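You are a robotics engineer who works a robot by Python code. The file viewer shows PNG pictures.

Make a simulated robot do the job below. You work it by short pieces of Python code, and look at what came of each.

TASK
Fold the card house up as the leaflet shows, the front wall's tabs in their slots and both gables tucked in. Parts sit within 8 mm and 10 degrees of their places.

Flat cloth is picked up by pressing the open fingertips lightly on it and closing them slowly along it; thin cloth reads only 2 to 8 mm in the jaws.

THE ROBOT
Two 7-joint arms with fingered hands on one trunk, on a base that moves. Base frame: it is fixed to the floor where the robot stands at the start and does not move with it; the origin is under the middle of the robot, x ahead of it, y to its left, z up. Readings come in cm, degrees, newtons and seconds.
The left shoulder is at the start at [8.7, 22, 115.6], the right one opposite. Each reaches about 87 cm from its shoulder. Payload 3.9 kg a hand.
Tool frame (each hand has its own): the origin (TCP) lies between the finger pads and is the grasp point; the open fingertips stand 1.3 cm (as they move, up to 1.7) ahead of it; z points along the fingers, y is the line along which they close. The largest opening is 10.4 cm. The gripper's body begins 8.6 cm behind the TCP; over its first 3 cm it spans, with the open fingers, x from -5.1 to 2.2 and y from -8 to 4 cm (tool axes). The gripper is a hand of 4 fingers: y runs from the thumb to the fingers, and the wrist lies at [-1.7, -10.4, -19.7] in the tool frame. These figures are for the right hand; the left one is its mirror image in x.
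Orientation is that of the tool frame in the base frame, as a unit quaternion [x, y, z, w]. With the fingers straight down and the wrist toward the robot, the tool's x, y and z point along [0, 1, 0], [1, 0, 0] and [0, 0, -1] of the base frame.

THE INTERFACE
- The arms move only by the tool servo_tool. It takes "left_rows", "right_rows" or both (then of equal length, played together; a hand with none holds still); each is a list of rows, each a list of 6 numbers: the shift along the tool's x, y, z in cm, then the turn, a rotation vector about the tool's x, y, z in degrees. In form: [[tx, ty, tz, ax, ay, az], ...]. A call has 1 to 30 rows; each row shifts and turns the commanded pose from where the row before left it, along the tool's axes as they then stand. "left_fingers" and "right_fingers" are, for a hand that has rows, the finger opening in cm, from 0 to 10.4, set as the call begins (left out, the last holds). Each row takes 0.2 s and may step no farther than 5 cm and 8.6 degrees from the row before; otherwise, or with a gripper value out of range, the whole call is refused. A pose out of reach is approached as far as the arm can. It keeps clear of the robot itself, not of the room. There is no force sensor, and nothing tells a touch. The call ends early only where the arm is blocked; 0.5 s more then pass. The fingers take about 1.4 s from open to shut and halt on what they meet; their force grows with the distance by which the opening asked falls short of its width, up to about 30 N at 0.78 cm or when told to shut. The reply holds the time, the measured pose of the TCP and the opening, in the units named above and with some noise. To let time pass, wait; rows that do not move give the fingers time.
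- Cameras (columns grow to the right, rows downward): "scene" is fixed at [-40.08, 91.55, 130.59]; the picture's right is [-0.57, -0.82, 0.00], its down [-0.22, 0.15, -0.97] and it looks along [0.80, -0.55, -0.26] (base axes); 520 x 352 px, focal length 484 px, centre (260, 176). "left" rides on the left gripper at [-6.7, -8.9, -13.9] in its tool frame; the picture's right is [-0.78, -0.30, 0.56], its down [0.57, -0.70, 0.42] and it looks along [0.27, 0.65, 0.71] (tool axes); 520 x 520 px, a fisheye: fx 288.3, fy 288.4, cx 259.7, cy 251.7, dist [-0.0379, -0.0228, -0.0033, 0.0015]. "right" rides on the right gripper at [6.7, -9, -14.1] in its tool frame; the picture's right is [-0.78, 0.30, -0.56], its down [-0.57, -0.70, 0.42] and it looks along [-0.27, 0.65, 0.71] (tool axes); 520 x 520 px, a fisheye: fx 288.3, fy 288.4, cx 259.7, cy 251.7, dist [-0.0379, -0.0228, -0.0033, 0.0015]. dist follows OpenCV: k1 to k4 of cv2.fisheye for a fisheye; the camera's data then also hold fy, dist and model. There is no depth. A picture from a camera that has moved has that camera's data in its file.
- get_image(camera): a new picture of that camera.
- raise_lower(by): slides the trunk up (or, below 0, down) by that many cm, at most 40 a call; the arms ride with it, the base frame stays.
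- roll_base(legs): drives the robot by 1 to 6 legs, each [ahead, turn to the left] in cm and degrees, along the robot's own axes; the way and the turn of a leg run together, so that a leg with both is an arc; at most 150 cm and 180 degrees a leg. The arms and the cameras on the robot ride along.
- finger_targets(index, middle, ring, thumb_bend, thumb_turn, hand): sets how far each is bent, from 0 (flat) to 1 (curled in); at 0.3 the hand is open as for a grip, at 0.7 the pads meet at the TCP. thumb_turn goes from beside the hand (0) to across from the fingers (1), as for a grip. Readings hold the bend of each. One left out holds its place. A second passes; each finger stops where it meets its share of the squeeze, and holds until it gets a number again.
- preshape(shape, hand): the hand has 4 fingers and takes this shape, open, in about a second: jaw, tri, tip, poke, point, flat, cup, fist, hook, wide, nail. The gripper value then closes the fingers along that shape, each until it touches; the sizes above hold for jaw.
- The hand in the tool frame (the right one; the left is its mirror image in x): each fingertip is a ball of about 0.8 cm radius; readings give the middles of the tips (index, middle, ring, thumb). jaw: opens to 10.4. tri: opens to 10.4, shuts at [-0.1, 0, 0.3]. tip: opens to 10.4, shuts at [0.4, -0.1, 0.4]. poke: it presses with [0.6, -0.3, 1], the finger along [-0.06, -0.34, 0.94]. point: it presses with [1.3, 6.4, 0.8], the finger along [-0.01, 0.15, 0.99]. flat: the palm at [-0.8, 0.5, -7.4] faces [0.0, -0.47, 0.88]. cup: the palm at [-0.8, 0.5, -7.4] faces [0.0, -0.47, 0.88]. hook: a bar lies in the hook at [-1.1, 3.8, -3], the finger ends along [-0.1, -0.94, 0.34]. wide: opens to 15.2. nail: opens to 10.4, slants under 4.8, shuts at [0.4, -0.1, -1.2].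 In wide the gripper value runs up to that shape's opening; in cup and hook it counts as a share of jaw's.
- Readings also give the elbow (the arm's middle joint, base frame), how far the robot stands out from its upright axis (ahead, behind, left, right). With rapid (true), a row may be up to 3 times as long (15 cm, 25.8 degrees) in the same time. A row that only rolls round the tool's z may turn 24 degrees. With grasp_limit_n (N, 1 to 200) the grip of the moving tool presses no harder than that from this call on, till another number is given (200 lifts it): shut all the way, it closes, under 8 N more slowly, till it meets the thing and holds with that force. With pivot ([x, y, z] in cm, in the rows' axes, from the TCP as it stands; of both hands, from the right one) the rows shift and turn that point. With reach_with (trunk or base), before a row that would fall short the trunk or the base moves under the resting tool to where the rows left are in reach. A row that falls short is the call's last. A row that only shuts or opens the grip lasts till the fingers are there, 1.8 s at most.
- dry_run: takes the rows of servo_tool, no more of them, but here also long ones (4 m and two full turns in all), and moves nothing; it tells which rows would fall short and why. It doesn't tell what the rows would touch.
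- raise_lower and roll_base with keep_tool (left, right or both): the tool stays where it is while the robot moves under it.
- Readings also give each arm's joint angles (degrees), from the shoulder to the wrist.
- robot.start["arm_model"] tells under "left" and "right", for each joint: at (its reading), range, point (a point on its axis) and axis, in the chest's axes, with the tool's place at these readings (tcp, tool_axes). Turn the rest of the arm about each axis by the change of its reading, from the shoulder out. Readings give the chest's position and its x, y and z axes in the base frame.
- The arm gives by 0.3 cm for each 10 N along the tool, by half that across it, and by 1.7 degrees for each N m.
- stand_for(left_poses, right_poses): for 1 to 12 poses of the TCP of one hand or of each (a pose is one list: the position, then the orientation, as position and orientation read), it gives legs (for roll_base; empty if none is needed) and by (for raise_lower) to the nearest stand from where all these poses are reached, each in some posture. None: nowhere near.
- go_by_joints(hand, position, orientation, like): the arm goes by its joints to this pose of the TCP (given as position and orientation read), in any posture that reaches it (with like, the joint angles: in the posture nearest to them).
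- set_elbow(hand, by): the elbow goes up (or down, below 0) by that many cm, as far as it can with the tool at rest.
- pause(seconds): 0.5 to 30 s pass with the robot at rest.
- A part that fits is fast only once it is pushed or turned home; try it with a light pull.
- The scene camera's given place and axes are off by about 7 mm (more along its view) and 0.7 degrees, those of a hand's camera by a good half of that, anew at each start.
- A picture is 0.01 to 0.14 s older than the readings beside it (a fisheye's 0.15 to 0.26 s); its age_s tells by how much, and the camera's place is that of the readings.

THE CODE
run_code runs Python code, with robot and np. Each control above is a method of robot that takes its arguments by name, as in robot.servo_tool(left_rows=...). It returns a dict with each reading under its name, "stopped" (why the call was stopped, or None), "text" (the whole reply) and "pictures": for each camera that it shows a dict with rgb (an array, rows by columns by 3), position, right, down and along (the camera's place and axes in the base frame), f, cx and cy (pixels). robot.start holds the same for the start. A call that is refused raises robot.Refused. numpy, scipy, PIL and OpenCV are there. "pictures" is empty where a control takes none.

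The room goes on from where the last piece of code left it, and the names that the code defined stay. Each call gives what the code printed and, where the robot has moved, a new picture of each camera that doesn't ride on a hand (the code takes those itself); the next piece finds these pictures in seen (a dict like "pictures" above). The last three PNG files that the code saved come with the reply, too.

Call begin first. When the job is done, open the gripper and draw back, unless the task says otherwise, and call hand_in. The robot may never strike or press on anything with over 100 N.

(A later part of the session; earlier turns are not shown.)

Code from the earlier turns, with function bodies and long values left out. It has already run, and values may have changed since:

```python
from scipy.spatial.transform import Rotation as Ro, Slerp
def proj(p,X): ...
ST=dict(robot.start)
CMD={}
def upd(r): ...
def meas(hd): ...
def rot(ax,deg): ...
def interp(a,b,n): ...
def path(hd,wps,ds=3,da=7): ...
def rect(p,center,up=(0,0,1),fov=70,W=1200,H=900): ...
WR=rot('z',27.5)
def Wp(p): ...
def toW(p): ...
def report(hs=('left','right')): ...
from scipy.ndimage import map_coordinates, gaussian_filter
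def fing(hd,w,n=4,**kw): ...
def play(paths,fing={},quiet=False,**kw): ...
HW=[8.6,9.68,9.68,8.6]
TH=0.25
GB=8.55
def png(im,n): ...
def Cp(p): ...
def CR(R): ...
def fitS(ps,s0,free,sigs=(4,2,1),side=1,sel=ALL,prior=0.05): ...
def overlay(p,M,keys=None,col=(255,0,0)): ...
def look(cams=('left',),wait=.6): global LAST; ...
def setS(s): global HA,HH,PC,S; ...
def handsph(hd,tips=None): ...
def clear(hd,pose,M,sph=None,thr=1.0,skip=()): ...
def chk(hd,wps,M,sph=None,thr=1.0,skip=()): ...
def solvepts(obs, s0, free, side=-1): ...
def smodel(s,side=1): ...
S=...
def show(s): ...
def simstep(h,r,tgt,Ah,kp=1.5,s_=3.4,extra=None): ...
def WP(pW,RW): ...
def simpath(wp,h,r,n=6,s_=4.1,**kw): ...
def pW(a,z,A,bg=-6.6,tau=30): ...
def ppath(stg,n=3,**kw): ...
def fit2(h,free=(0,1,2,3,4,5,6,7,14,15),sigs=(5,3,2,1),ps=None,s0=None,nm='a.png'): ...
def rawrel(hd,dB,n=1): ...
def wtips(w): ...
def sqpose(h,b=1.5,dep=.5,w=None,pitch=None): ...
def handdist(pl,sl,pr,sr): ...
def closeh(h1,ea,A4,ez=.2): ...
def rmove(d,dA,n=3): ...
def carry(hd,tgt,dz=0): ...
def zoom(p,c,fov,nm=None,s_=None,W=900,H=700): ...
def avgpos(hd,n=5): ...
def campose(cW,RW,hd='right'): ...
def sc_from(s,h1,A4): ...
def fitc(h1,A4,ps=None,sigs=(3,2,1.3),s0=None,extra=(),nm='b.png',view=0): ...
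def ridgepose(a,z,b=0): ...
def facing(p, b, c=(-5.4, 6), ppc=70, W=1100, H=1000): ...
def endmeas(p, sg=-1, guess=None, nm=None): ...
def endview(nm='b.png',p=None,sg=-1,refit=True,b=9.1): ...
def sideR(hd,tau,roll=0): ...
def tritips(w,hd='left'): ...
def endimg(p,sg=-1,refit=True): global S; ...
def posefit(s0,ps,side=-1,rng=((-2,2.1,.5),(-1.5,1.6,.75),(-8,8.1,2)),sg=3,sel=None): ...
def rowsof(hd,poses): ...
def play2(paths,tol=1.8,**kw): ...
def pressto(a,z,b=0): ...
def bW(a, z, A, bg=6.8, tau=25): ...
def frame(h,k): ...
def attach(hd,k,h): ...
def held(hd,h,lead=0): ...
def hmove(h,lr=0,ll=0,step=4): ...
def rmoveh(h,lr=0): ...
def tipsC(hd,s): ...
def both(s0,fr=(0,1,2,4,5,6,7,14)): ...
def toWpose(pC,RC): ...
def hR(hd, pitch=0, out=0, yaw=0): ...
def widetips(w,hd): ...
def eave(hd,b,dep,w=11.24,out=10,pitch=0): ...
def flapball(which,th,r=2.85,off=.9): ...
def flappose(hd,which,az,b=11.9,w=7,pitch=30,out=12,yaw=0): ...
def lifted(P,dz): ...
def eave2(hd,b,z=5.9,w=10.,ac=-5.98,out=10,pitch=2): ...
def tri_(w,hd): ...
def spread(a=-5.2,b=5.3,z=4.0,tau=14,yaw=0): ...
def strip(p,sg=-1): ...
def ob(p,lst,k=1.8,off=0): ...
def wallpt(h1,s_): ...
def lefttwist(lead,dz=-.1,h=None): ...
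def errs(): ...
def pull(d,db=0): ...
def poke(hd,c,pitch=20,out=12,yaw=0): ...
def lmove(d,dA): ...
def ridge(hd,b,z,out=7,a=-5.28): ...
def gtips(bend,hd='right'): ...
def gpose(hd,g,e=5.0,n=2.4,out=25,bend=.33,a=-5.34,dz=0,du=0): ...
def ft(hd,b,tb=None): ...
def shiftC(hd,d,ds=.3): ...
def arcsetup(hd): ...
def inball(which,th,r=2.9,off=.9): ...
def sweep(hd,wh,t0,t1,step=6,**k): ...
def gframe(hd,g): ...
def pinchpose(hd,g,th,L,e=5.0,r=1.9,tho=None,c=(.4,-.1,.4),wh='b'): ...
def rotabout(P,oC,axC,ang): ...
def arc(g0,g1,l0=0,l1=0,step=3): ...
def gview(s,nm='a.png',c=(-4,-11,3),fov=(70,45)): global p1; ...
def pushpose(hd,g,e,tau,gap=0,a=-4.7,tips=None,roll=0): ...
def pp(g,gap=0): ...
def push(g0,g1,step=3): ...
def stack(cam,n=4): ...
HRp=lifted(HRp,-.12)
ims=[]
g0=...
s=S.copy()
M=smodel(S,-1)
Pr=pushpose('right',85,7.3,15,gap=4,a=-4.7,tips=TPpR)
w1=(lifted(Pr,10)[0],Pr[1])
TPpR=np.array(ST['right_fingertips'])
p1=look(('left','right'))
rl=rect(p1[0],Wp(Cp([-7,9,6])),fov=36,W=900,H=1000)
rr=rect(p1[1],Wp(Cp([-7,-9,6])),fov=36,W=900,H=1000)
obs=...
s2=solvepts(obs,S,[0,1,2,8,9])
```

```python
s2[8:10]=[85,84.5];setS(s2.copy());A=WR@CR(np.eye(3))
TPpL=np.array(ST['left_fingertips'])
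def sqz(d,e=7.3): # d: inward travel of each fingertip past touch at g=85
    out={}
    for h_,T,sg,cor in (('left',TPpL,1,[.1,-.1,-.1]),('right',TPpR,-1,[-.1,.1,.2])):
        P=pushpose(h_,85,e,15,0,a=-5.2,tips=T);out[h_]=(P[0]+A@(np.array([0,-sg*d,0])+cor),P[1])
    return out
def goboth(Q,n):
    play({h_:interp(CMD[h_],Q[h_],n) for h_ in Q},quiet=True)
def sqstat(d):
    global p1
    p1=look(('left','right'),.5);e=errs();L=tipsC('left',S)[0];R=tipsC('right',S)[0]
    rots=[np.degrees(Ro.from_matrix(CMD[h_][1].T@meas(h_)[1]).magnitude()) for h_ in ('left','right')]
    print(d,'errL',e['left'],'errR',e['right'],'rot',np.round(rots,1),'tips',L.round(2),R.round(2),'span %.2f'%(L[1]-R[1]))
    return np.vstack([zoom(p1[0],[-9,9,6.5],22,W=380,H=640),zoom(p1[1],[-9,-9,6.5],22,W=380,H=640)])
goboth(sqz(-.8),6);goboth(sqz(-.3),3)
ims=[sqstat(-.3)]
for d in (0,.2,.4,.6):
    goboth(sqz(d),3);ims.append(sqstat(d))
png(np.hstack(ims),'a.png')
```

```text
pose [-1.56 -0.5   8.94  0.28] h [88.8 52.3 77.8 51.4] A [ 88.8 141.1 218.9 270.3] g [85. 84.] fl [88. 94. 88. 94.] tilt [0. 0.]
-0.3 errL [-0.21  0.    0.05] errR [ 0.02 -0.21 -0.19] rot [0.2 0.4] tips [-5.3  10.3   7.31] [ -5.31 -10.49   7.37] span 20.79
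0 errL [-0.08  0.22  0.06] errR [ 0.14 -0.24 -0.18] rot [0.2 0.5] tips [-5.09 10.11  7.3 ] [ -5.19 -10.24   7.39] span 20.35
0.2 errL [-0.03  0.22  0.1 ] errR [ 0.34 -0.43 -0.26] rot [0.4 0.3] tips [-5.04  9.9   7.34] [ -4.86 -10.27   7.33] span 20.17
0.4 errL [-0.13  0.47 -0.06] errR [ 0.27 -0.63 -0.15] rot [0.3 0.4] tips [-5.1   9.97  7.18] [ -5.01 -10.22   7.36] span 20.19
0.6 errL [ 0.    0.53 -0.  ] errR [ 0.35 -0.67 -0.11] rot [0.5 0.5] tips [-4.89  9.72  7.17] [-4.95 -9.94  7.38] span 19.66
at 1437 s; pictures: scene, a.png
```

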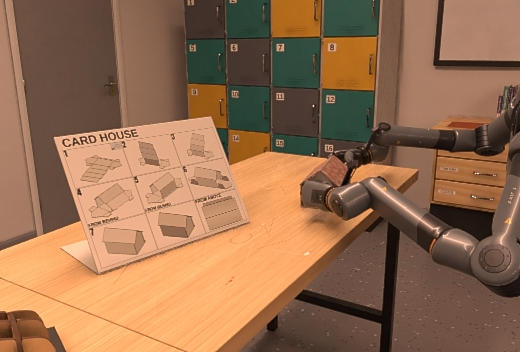

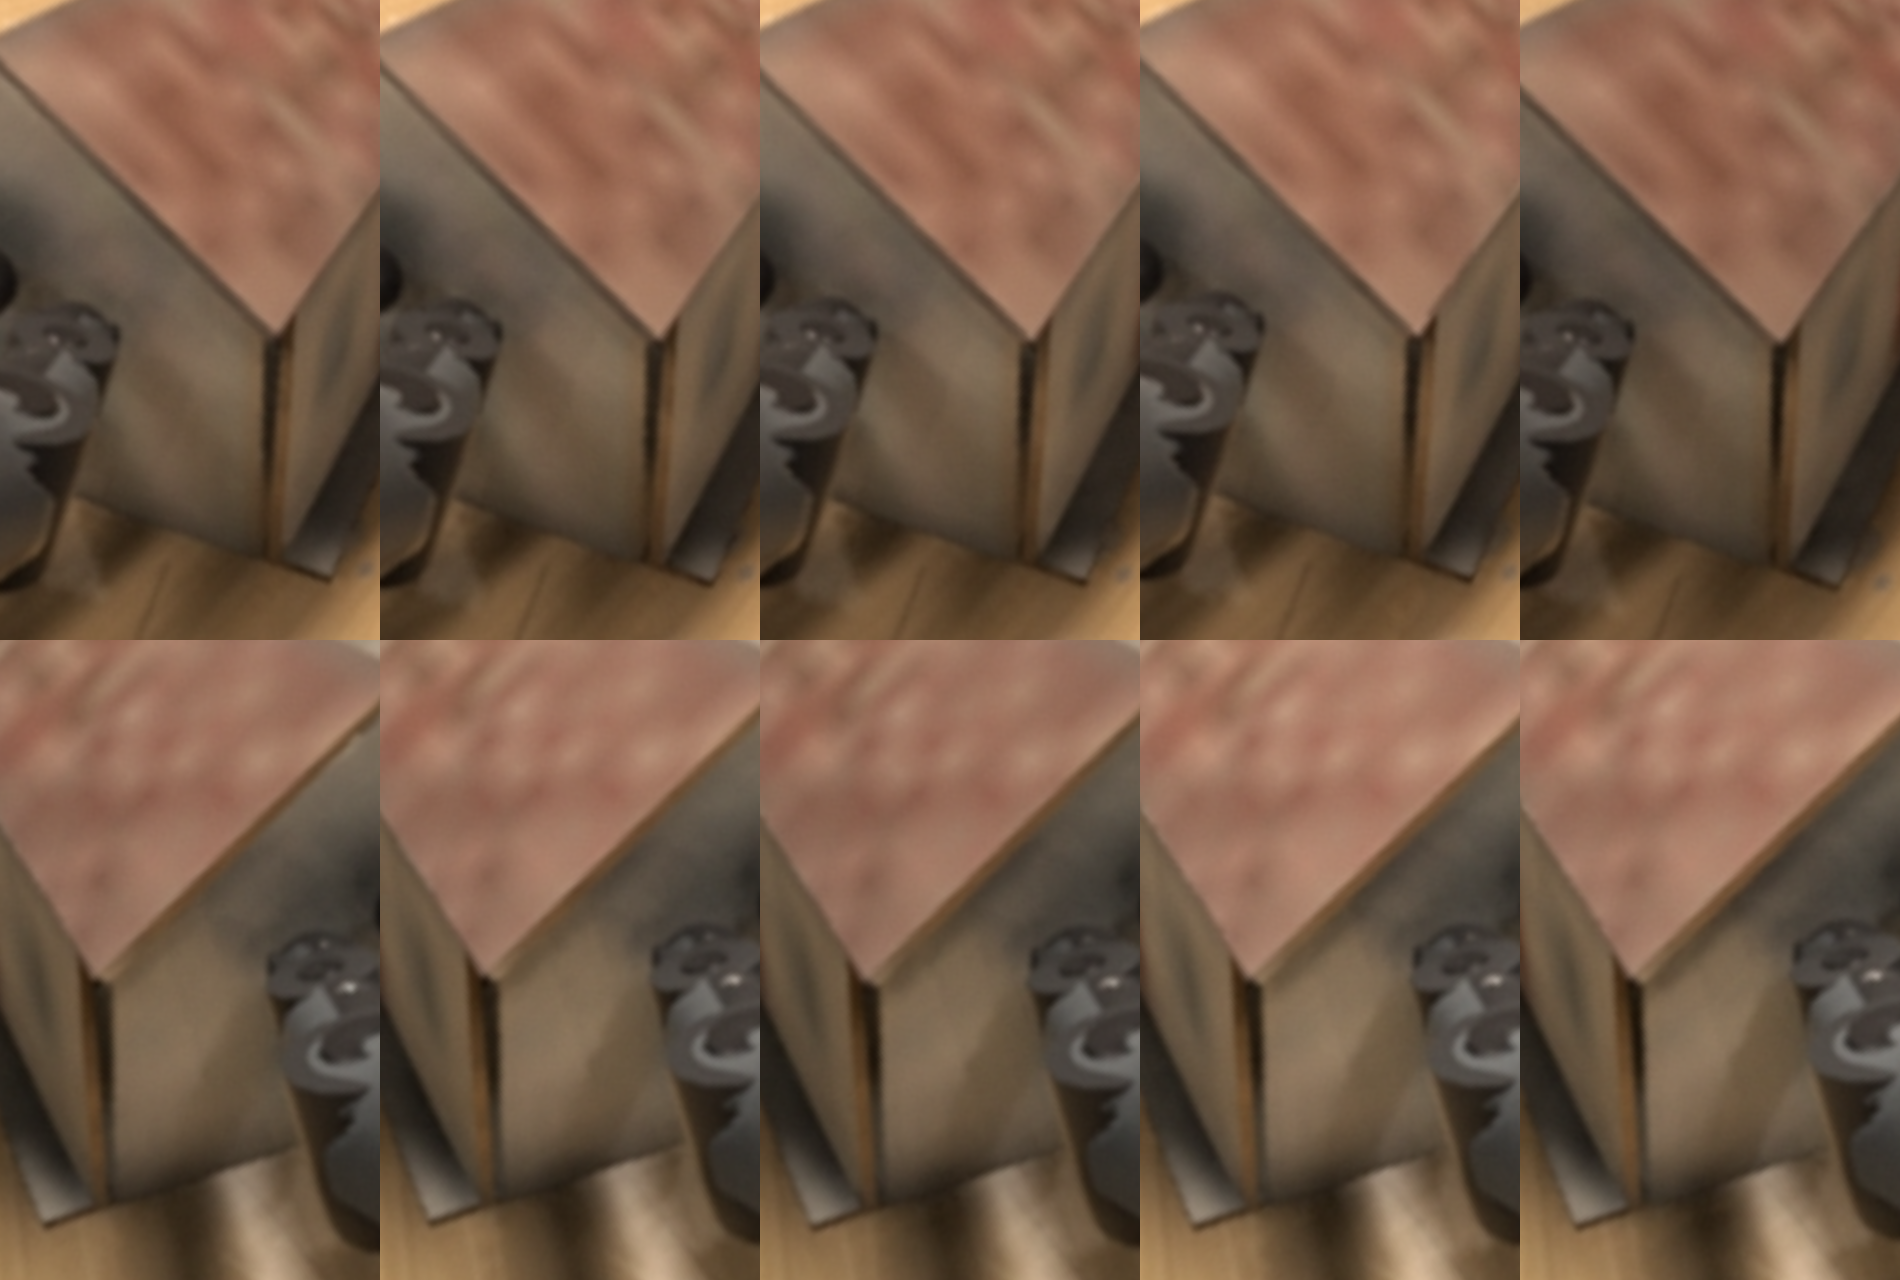

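```python
im0=ims[0];ims=[im0]
for d in (.75,.9):
    goboth(sqz(d),3);ims.append(sqstat(d))
goboth(sqz(.3),5);ims.append(sqstat(.3))
goboth(sqz(-.4),5);ims.append(sqstat(-.4))
png(np.hstack(ims),'a.png')
```

```text
0.75 errL [-0.01  0.48 -0.  ] errR [ 0.28 -0.84 -0.17] rot [0.4 0.7] tips [-4.99  9.76  7.17] [-5.04 -9.95  7.32] span 19.71
0.9 errL [-0.04  0.45 -0.14] errR [ 0.21 -0.59 -0.12] rot [0.3 0.5] tips [-4.88  9.57  7.  ] [-5.08 -9.53  7.37] span 19.11
0.3 errL [-0.09  0.16  0.13] errR [ 0.07 -0.16 -0.1 ] rot [0.2 0.2] tips [-5.12  9.85  7.38] [-5.15 -9.69  7.39] span 19.54
-0.4 errL [-0.08  0.06 -0.1 ] errR [ 0.14 -0.19 -0.09] rot [0.2 0.2] tips [-5.13 10.45  7.15] [ -5.09 -10.43   7.4 ] span 20.88
at 1444 s; pictures: scene, a.png
```

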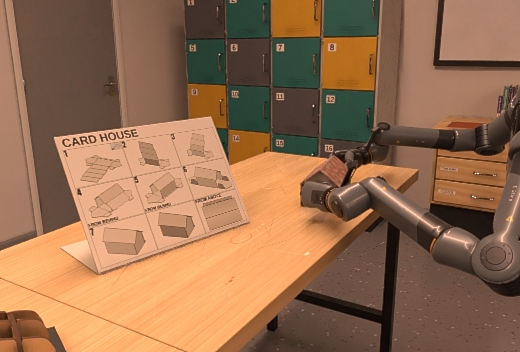

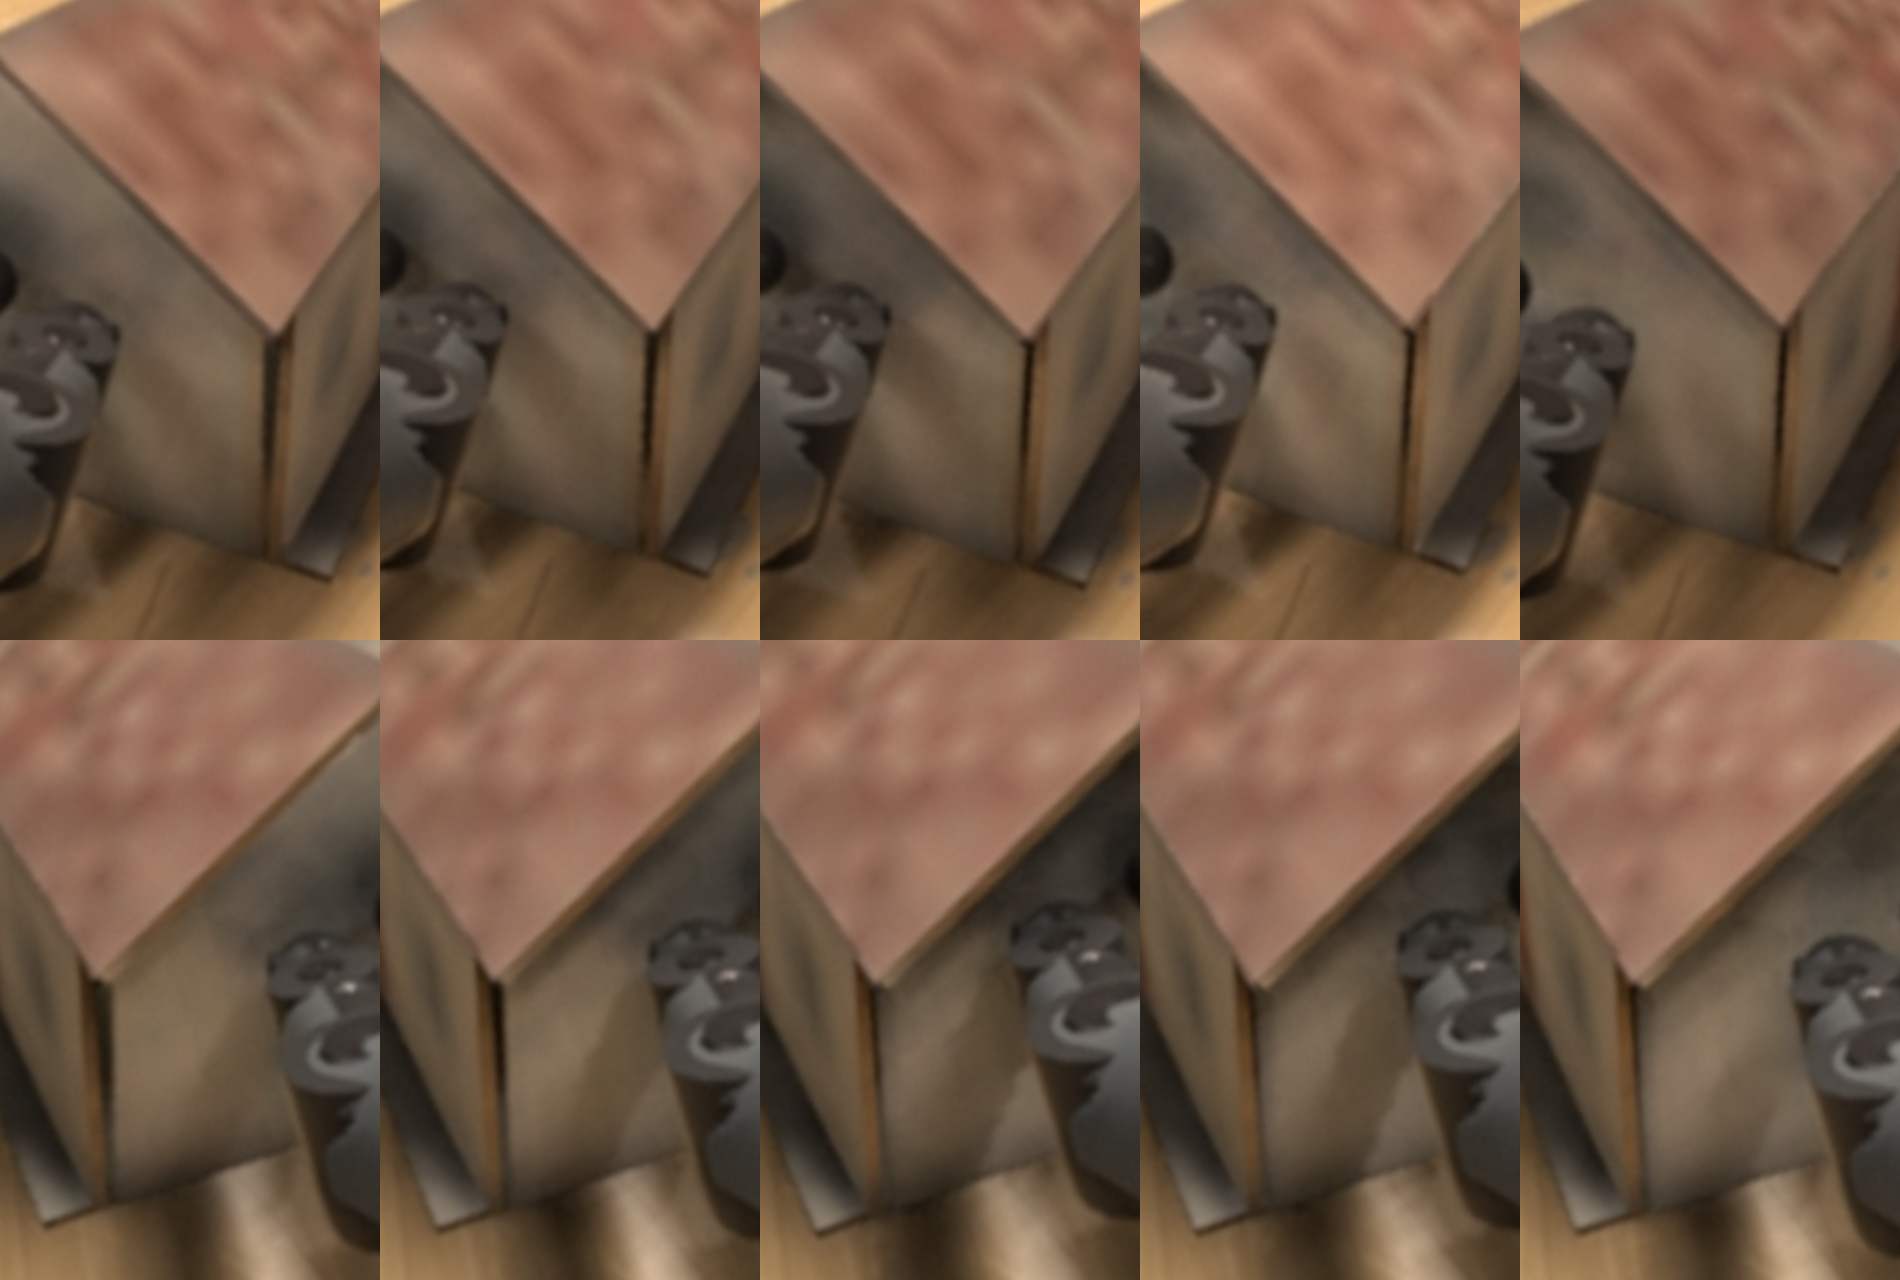

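```python
goboth(sqz(-4),6)
p1=look(('left','right'),1.5);report()
rl=rect(p1[0],Wp(Cp([-7,9,6])),fov=36,W=900,H=1000);rr=rect(p1[1],Wp(Cp([-7,-9,6])),fov=36,W=900,H=1000)
png(np.hstack([rl['rgb'],rr['rgb']]),'a.png')
s=S.copy();s[8:10]=90
s2=fitS(p1,s,[0,1,2],side=-1,sigs=(2,1));show(s2)
png(np.hstack([overlay(rl,smodel(s2,-1)),overlay(rr,smodel(s2,-1))]),'b.png')
```

```text
left W [-9.9  13.09  6.61] err [-0.13  0.14  0.08] 0.2deg w 0.57 q [0, 47, -16, 120, 72, -24, 54] t 1447.6
right W [ -5.24 -16.03   6.69] err [ 0.13 -0.21 -0.22] 0.2deg w 0.64 q [24, 52, -21, 90, 124, -45, 11] t 1447.6
pose [-1.22 -0.87  8.1   0.28] h [88.8 52.3 77.8 51.4] A [ 88.8 141.1 218.9 270.3] g [90. 90.] fl [88. 94. 88. 94.] tilt [0. 0.]
at 1448 s; pictures: scene, a.png, b.png
```

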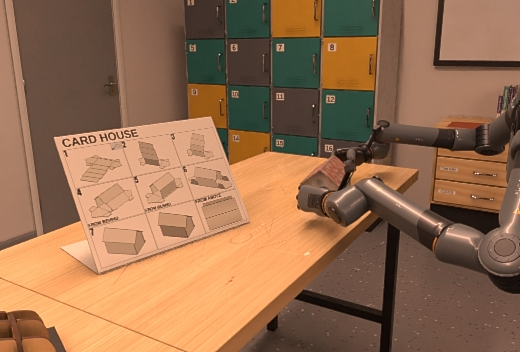

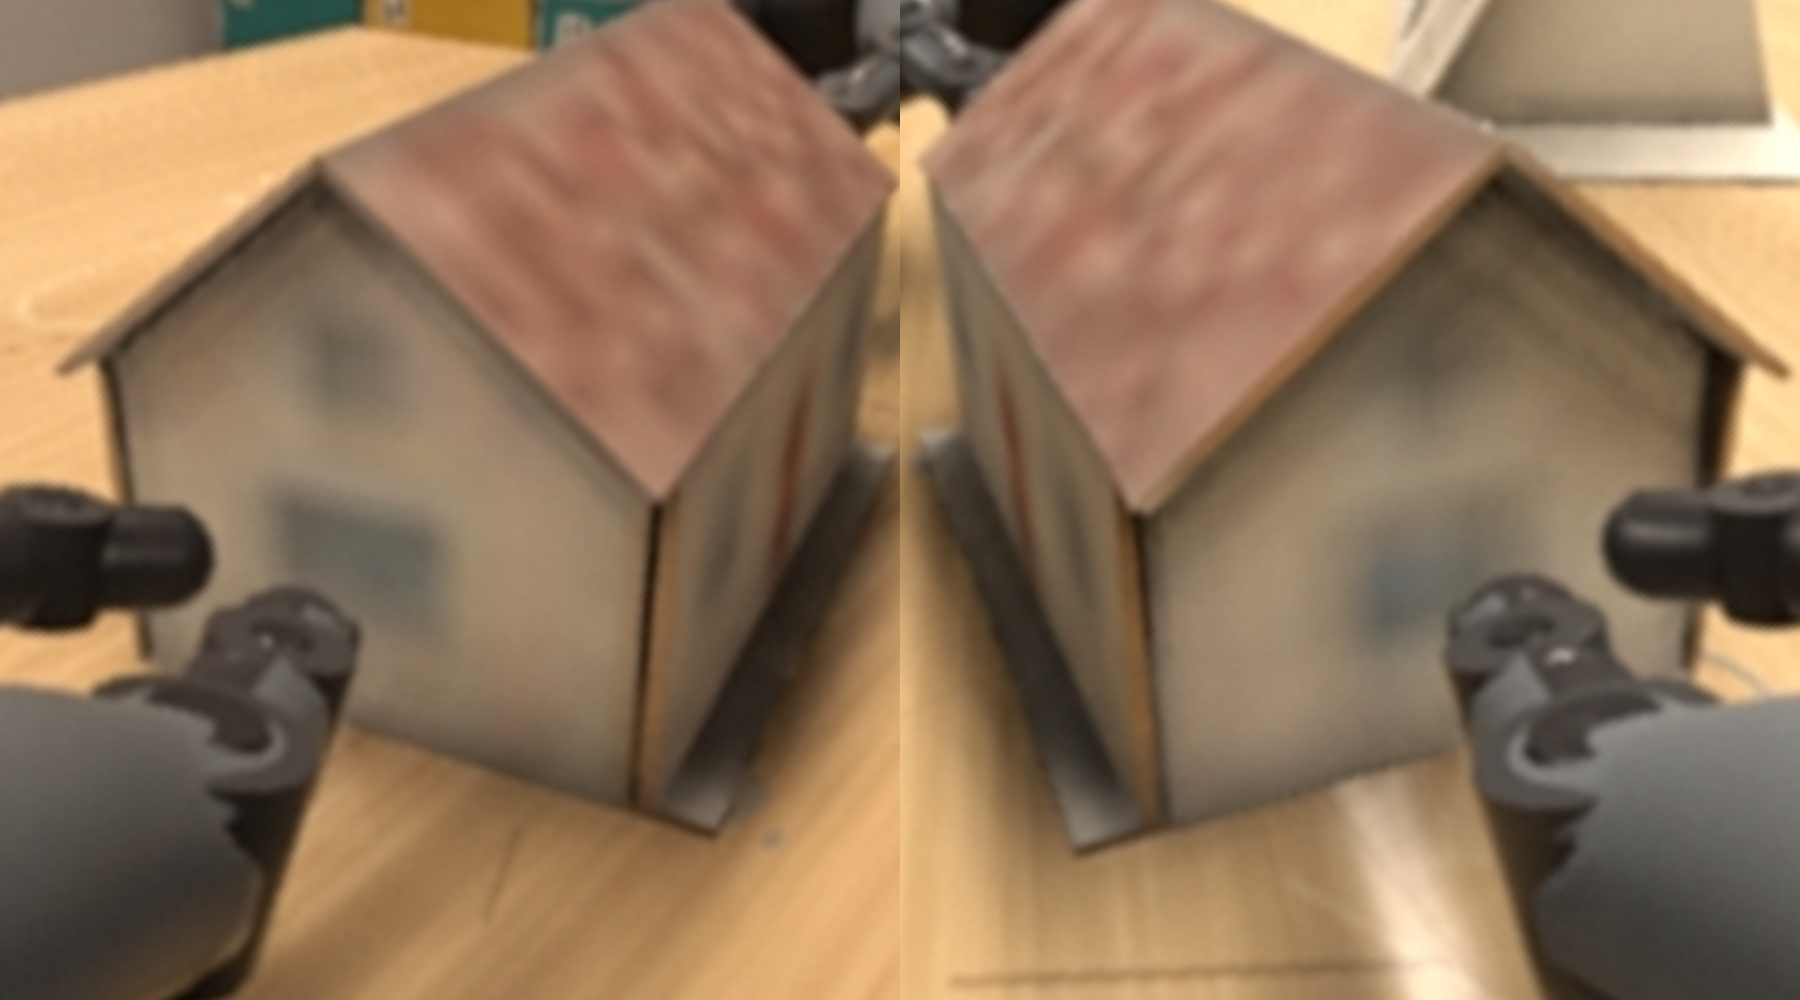

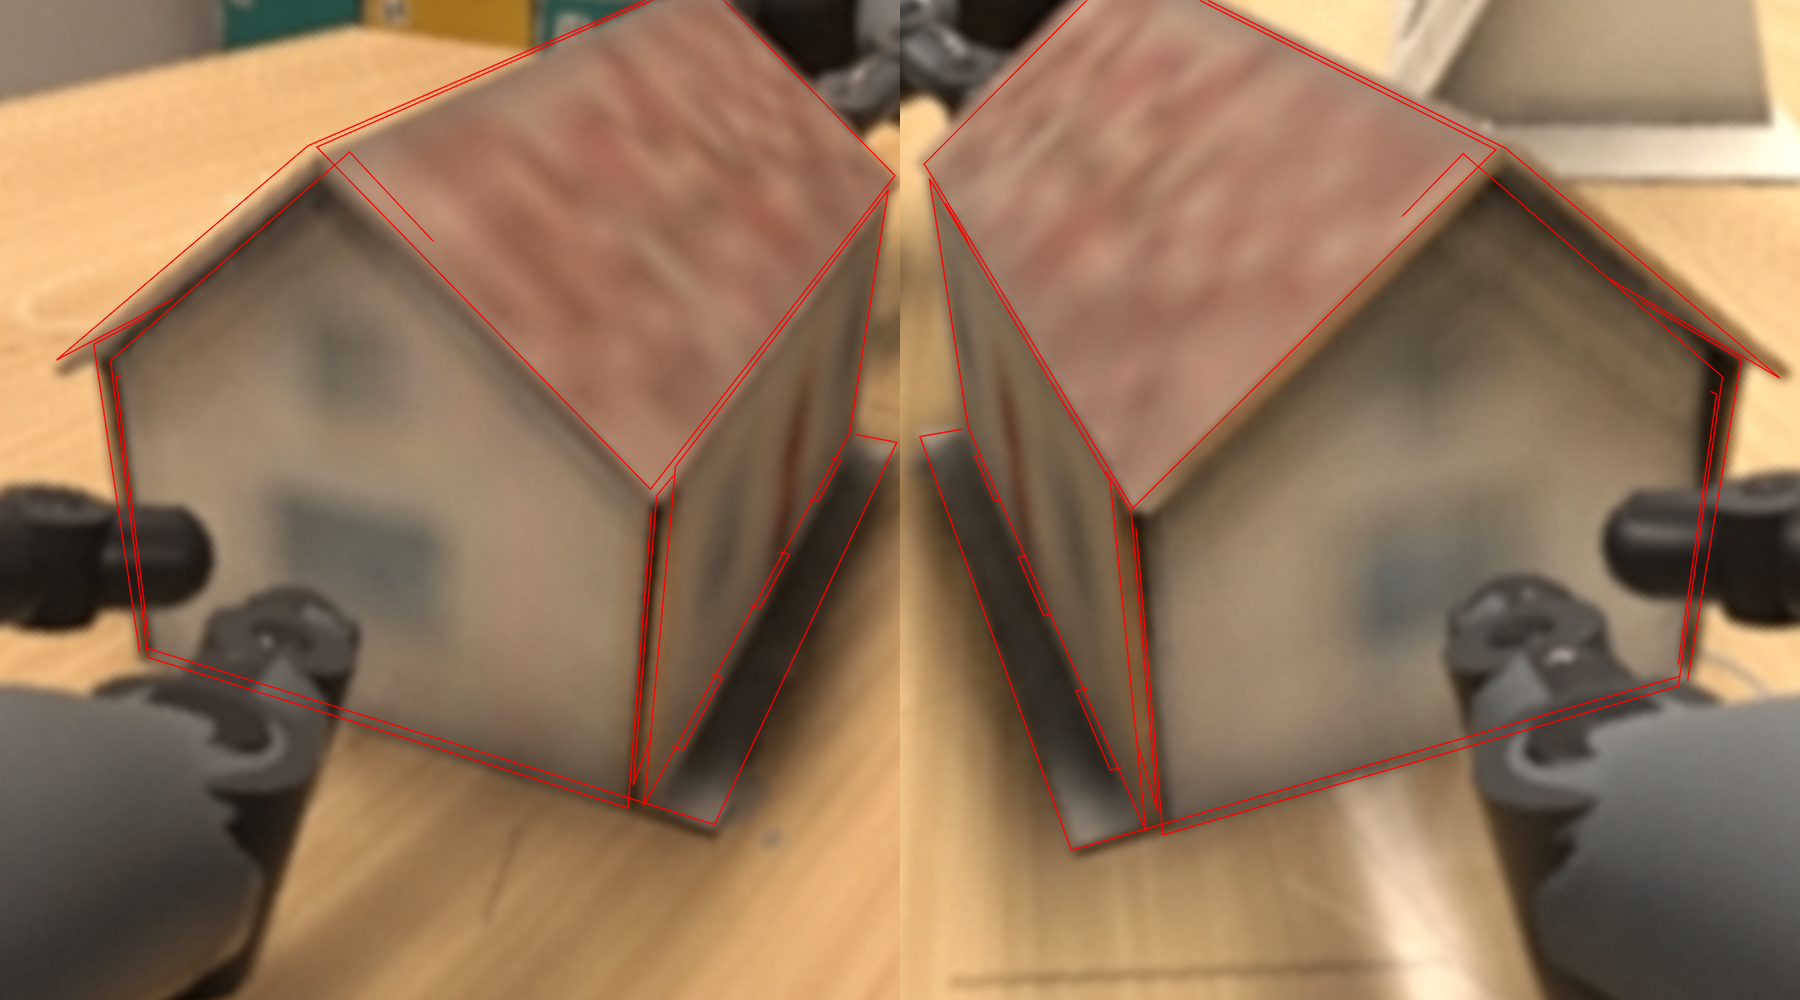

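```python
s2[:3]=[-1.3,-.8,8.1];s2[8:10]=[89.5,93];setS(s2.copy());A=WR@CR(np.eye(3));M=smodel(S,-1)
VL=toWpose([-3,20.5,7],hR('left',25,15));VR=toWpose([-3,-21.5,7],hR('right',25,15))
wl=(CMD['left'][0]+A@np.array([0,5,2.]),CMD['left'][1]);wr=(CMD['right'][0]+A@np.array([0,-5,2.]),CMD['right'][1])
chk('left',[wl,VL],M,thr=3);chk('right',[wr,VR],M,thr=3)
spl=handsph('left');X=VL[0]+spl[1]@VL[1].T;XW=np.array([toW(x) for x in X]);print('left hand W extents',(XW-spl[2][:,None]).min(0).round(1),(XW+spl[2][:,None]).max(0).round(1))
```

```text
pose [-1.3  -0.8   8.1   0.28] h [88.8 52.3 77.8 51.4] A [ 88.8 141.1 218.9 270.3] g [90. 93.] fl [88. 94. 88. 94.] tilt [0. 0.]
clear {} ikerr 0.0 [  7.  38. -25. 124.  -5. -62.  65.]
clear {} ikerr 0.0 [ 18.  53. -26. 111.  26. -40.  51.]
left hand W extents [-30.5  11.    5.5] [-4.8 26.6 24.6]
at 1448 s; pictures: none, as the robot has not moved
```

```python
goboth({'left':wl,'right':wr},4)
goboth({'left':VL,'right':VR},14)
upd(robot.pause(seconds=1));report()
pl=stack('left');pr=stack('right')
rl=rect(pl,Wp(Cp([-5,8.6,5.5])),fov=42,W=900,H=1100);rr=rect(pr,Wp(Cp([-5,-8.6,5.5])),fov=42,W=900,H=1100)
png(np.hstack([rl['rgb'],rr['rgb']]),'a.png')
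png(np.hstack([overlay(rl,smodel(S,-1)),overlay(rr,smodel(S,-1))]),'b.png')
```

```text
left W [-7.36 19.17  7.11] err [-0.2   0.1   0.11] 0.3deg w 0.57 q [8, 43, -27, 125, -3, -62, 70] t 1453.6
right W [ -1.19 -22.73   6.79] err [ 0.05 -0.22 -0.21] 0.2deg w 0.64 q [21, 61, -33, 111, 24, -35, 61] t 1453.6
at 1454 s; pictures: scene, a.png, b.png
```

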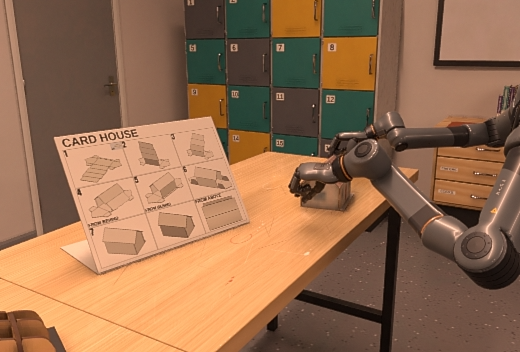

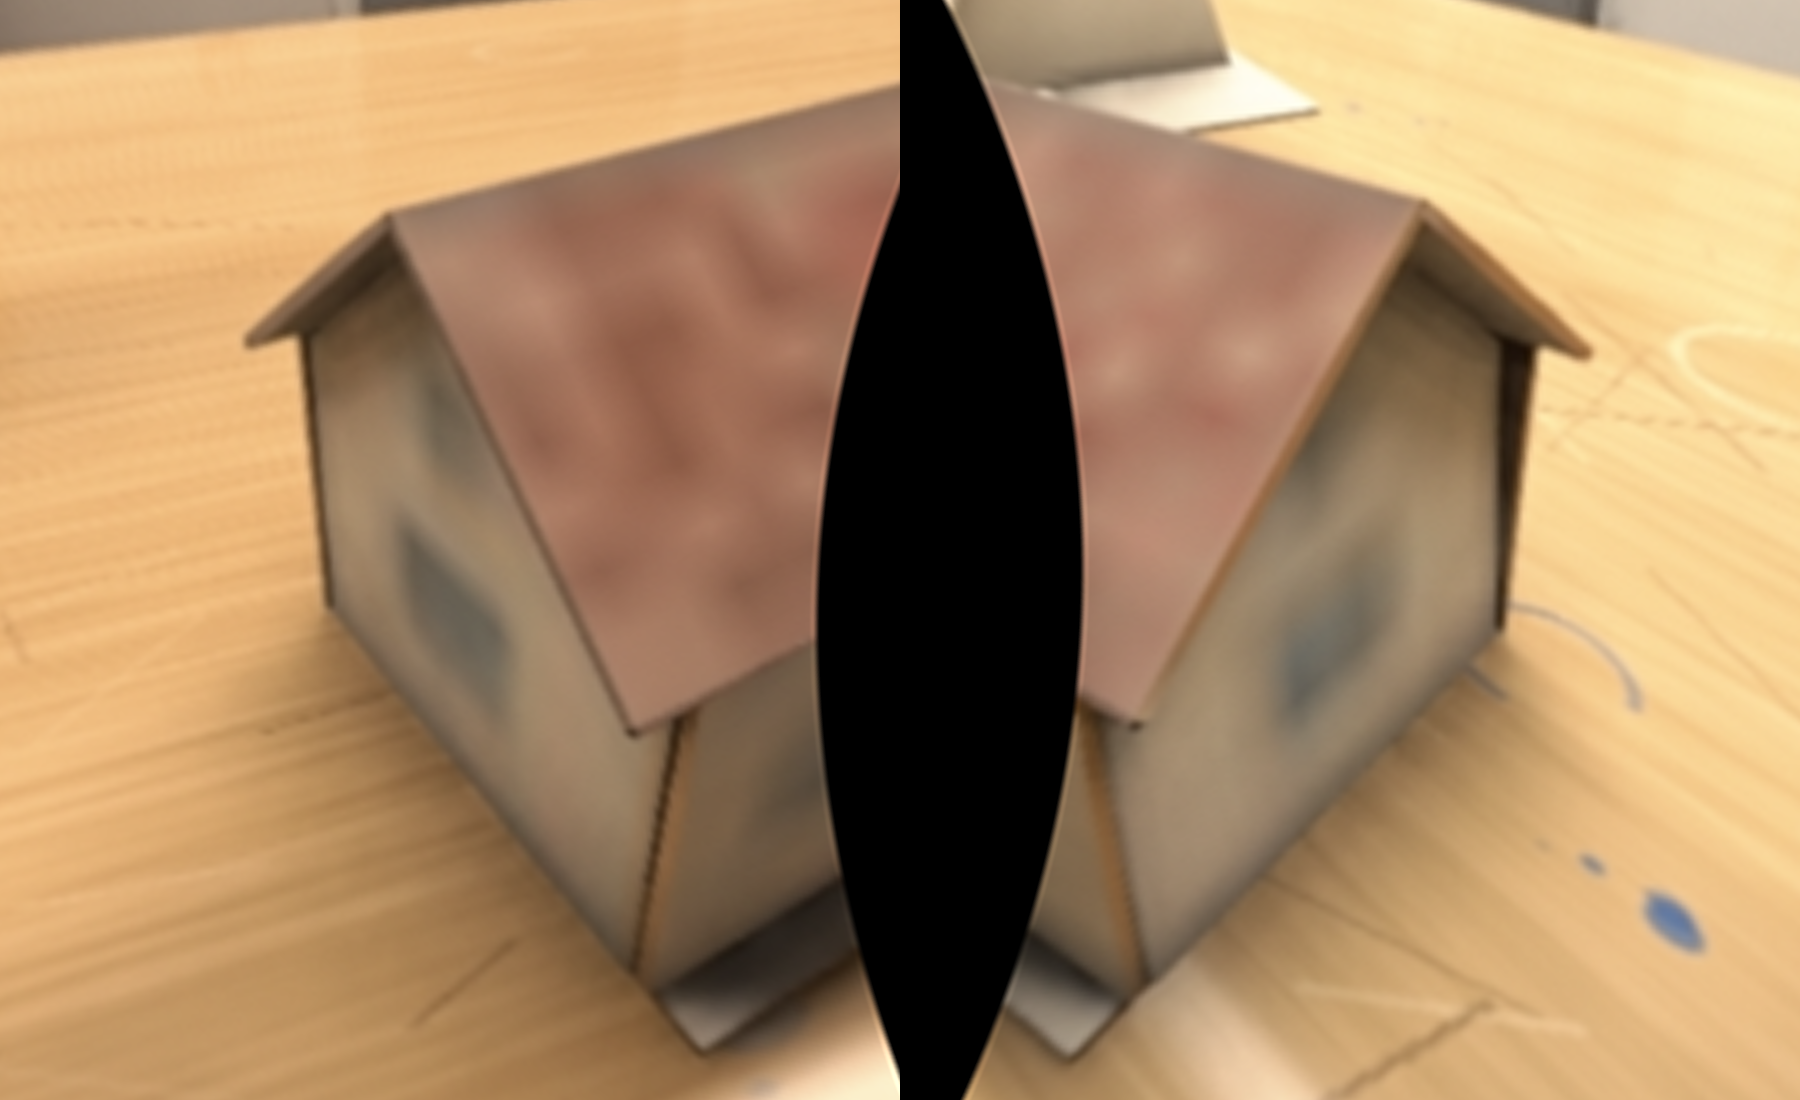

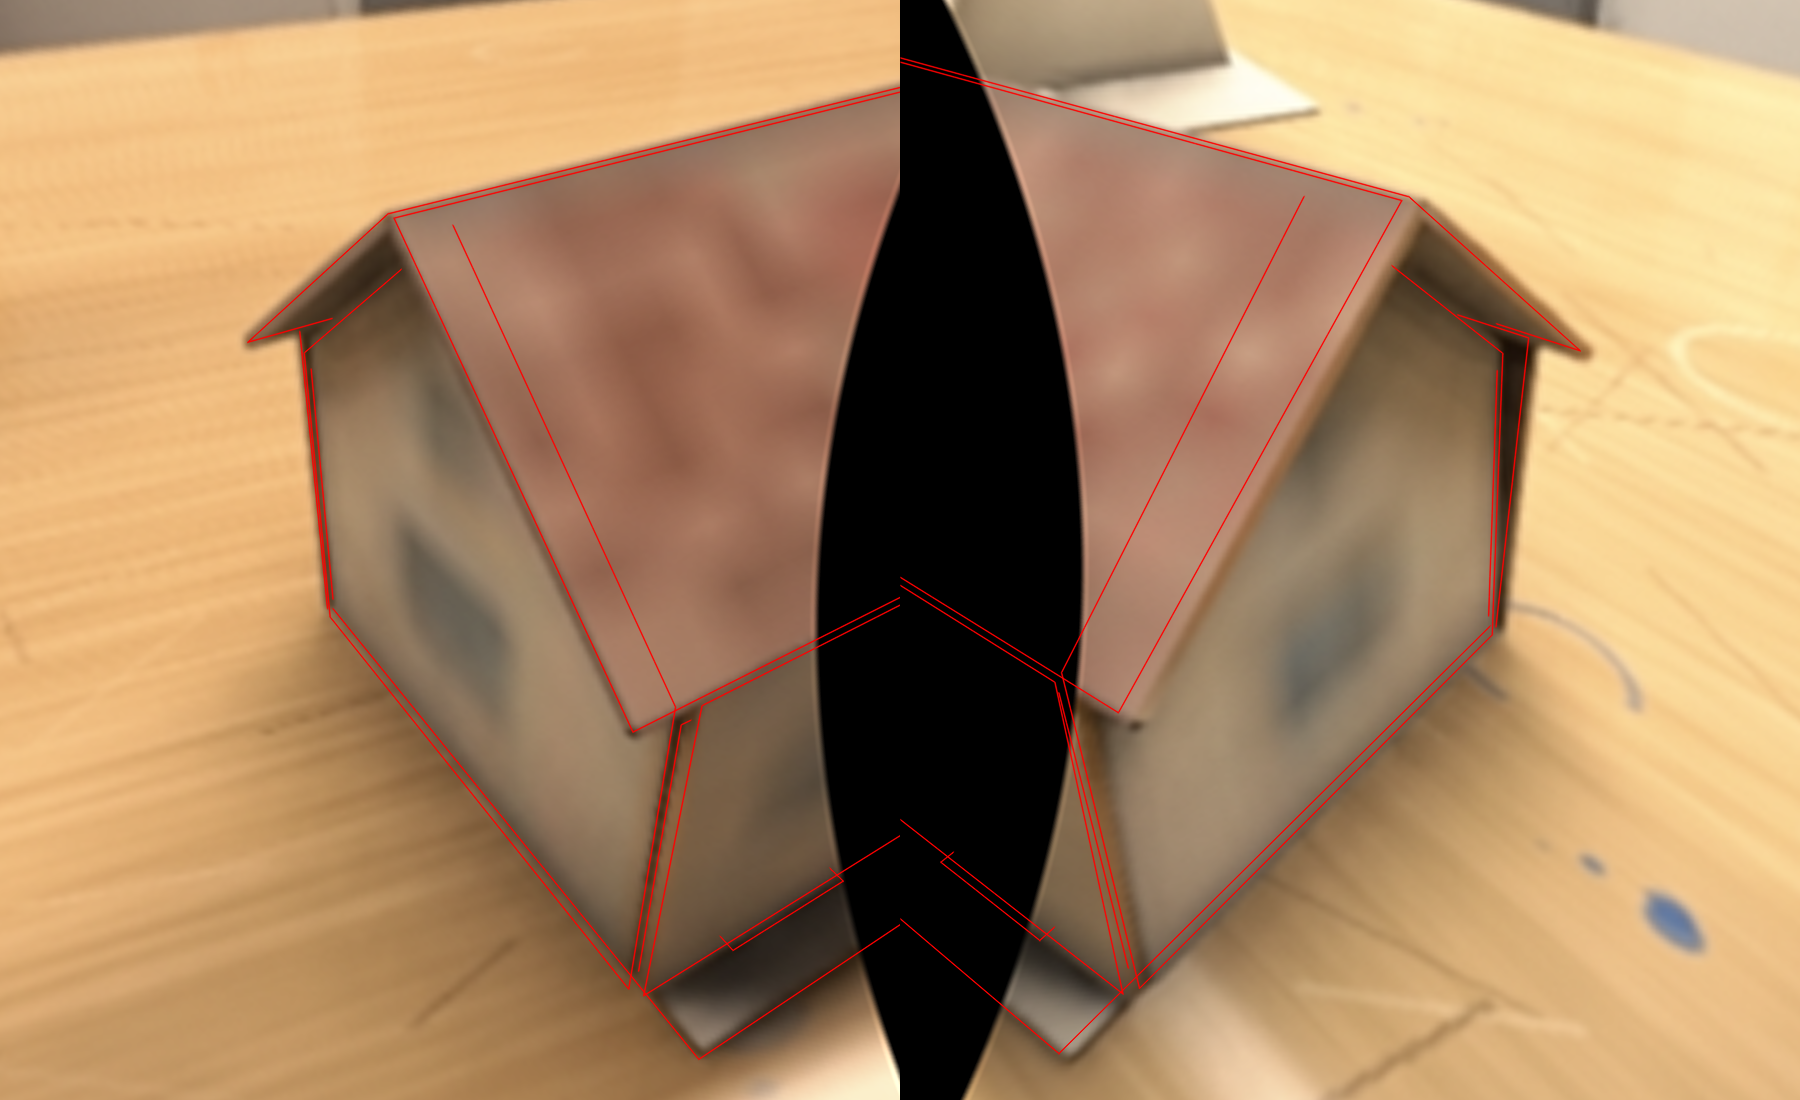

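```python
def edgeang(p,sg,s):
    # sample the picture on the plane a=0 (back corner): columns b, rows z; find gable edge and wall end per height
    bs=np.arange(7.4,9.6,.01);zs=np.arange(1.0,6.0,.25);G=np.asarray(p['rgb'],float).mean(2);out=[]
    Rz=rot('z',s[2])
    for z in zs:
        X=np.array([Wp(Rz@np.array([0.05,sg*b,z])+[s[0],s[1],0]) for b in bs]);u=proj(p,X);v=map_coordinates(G,u[:,::-1].T,order=3)
        d=np.gradient(v);i0=v.argmin();i1=d[:i0+1].argmin();i2=i0+d[i0:].argmax();out.append((z,bs[i1],bs[i2]))
    out=np.array(out);k1=np.polyfit(out[:,0],out[:,1],1);k2=np.polyfit(out[:,0],out[:,2],1)
    return np.degrees(np.arctan(k1[0])),np.degrees(np.arctan(k2[0])),out
for p,sg in ((pl,1),(pr,-1)):
    a1,a2,o=edgeang(p,sg,S);print(sg,'gable edge lean out %.2f, wall end lean %.2f, gable angle %.1f'%(a1,a2,90-(a1-a2)),o[[0,8,-1]].round(2).tolist())
```

```text
1 gable edge lean out 0.56, wall end lean 0.55, gable angle 90.0 [[1.0, 8.51, 8.74], [3.0, 8.55, 8.77], [5.75, 8.55, 8.77]]
-1 gable edge lean out -4.42, wall end lean 0.88, gable angle 95.3 [[1.0, 8.65, 8.9], [3.0, 8.51, 8.95], [5.75, 8.3, 8.97]]
at 1454 s; pictures: none, as the robot has not moved
```

```python
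FL=toWpose([-14,21,14],hR('left',25,15));FR=toWpose([-14,-21,14],hR('right',25,15))
chk('left',[FL],M,thr=4);chk('right',[FR],M,thr=4)
goboth({'left':FL,'right':FR},8)
upd(robot.preshape(shape='jaw',hand='left'));upd(robot.preshape(shape='jaw',hand='right'))
play({h_:[CMD[h_]]*7 for h_ in ('left','right')},{'left':10.4,'right':10.4},quiet=True)
upd(robot.pause(seconds=15));report()
pl=stack('left');pr=stack('right')
rl=rect(pl,Wp(Cp([-7,2,4.5])),fov=48,W=950,H=850);rr=rect(pr,Wp(Cp([-7,-2,4.5])),fov=48,W=950,H=850)
png(np.hstack([rl['rgb'],rr['rgb']]),'a.png')
s=S.copy();s[8:10]=[89.5,94.5]
s2=fitS([pl,pr],s,[0,1,2],side=-1,sigs=(2,1));show(s2)
png(np.hstack([overlay(rl,smodel(s2,-1)),overlay(rr,smodel(s2,-1))]),'b.png')
```

```text
clear {} ikerr 1.55 [ -5. -21. -19. 142. -27. -77.  11.]
clear {} ikerr 0.0 [ -3.  77. -11. 136.  28. -40.  68.]
EXTRA ["left hand out of reach, approached as far as the arm can: row 8 (row 8: the arm would meet the robot's body; short by 1.6 cm and 0.0 degrees)"]
left W [-16.91  18.25  13.17] err [ 1.21  0.23 -0.83] 0.2deg w 0.57 q [-6, -8, -18, 144, -19, -76, 20] t 1456.1
right W [-12.11 -23.58  13.74] err [ 0.09 -0.02 -0.26] 0.2deg w 0.64 q [-3, 79, -12, 136, 26, -38, 70] t 1456.1
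Traceback (most recent call last):
  File "code317", line 4, in <module>
    goboth({'left':FL,'right':FR},8)
    ~~~~~~^^^^^^^^^^^^^^^^^^^^^^^^^^
  File "code311", line 10, in goboth
    play({h_:interp(CMD[h_],Q[h_],n) for h_ in Q},quiet=True)
    ~~~~^^^^^^^^^^^^^^^^^^^^^^^^^^^^^^^^^^^^^^^^^^^^^^^^^^^^^
RuntimeError: STOPPED None ['left']
at 1456 s; pictures: scene
```

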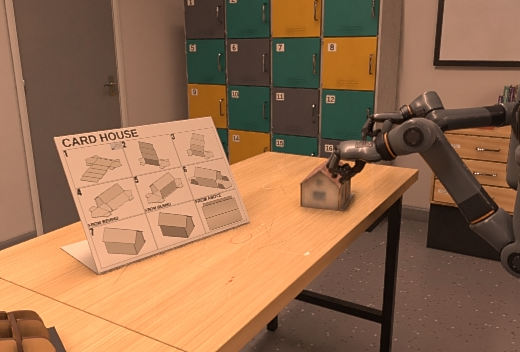

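```python
CMD['left']=meas('left')
FL=toWpose([-10,22,14],hR('left',25,15))
chk('left',[FL],M,thr=4)
play({'left':path('left',[FL],ds=1.5)},quiet=True)
upd(robot.preshape(shape='jaw',hand='left'));upd(robot.preshape(shape='jaw',hand='right'))
play({h_:[CMD[h_]]*7 for h_ in ('left','right')},{'left':10.4,'right':10.4},quiet=True)
upd(robot.pause(seconds=15));report()
pl=stack('left');pr=stack('right')
rl=rect(pl,Wp(Cp([-7,2,4.5])),fov=48,W=950,H=850);rr=rect(pr,Wp(Cp([-7,-2,4.5])),fov=48,W=950,H=850)
png(np.hstack([rl['rgb'],rr['rgb']]),'a.png')
s=S.copy();s[8:10]=[89.5,94.5]
s2=fitS([pl,pr],s,[0,1,2],side=-1,sigs=(2,1));show(s2)
png(np.hstack([overlay(rl,smodel(s2,-1)),overlay(rr,smodel(s2,-1))]),'b.png')
print({h_:clear(h_,meas(h_),smodel(s2,-1),thr=8) for h_ in ('left','right')})
```

```text
clear {} ikerr 0.0 [  1.  -7. -12. 140. -15. -79.  19.]
left W [-14.31  19.58  14.01] err [-0.01  0.01  0.01] 0.4deg w 9.58 q [1, -2, -12, 141, -13, -79, 24] t 1475.8
right W [-12.12 -23.58  13.74] err [-0.01  0.    0.  ] 0.1deg w 9.59 q [-3, 79, -11, 136, 26, -38, 70] t 1475.8
pose [-0.65 -0.76  7.93  0.28] h [88.8 52.3 77.8 51.4] A [ 88.8 141.1 218.9 270.3] g [90. 94.] fl [88. 94. 88. 94.] tilt [0. 0.]
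{'left': {}, 'right': {}}
at 1478 s; pictures: scene, a.png, b.png
```

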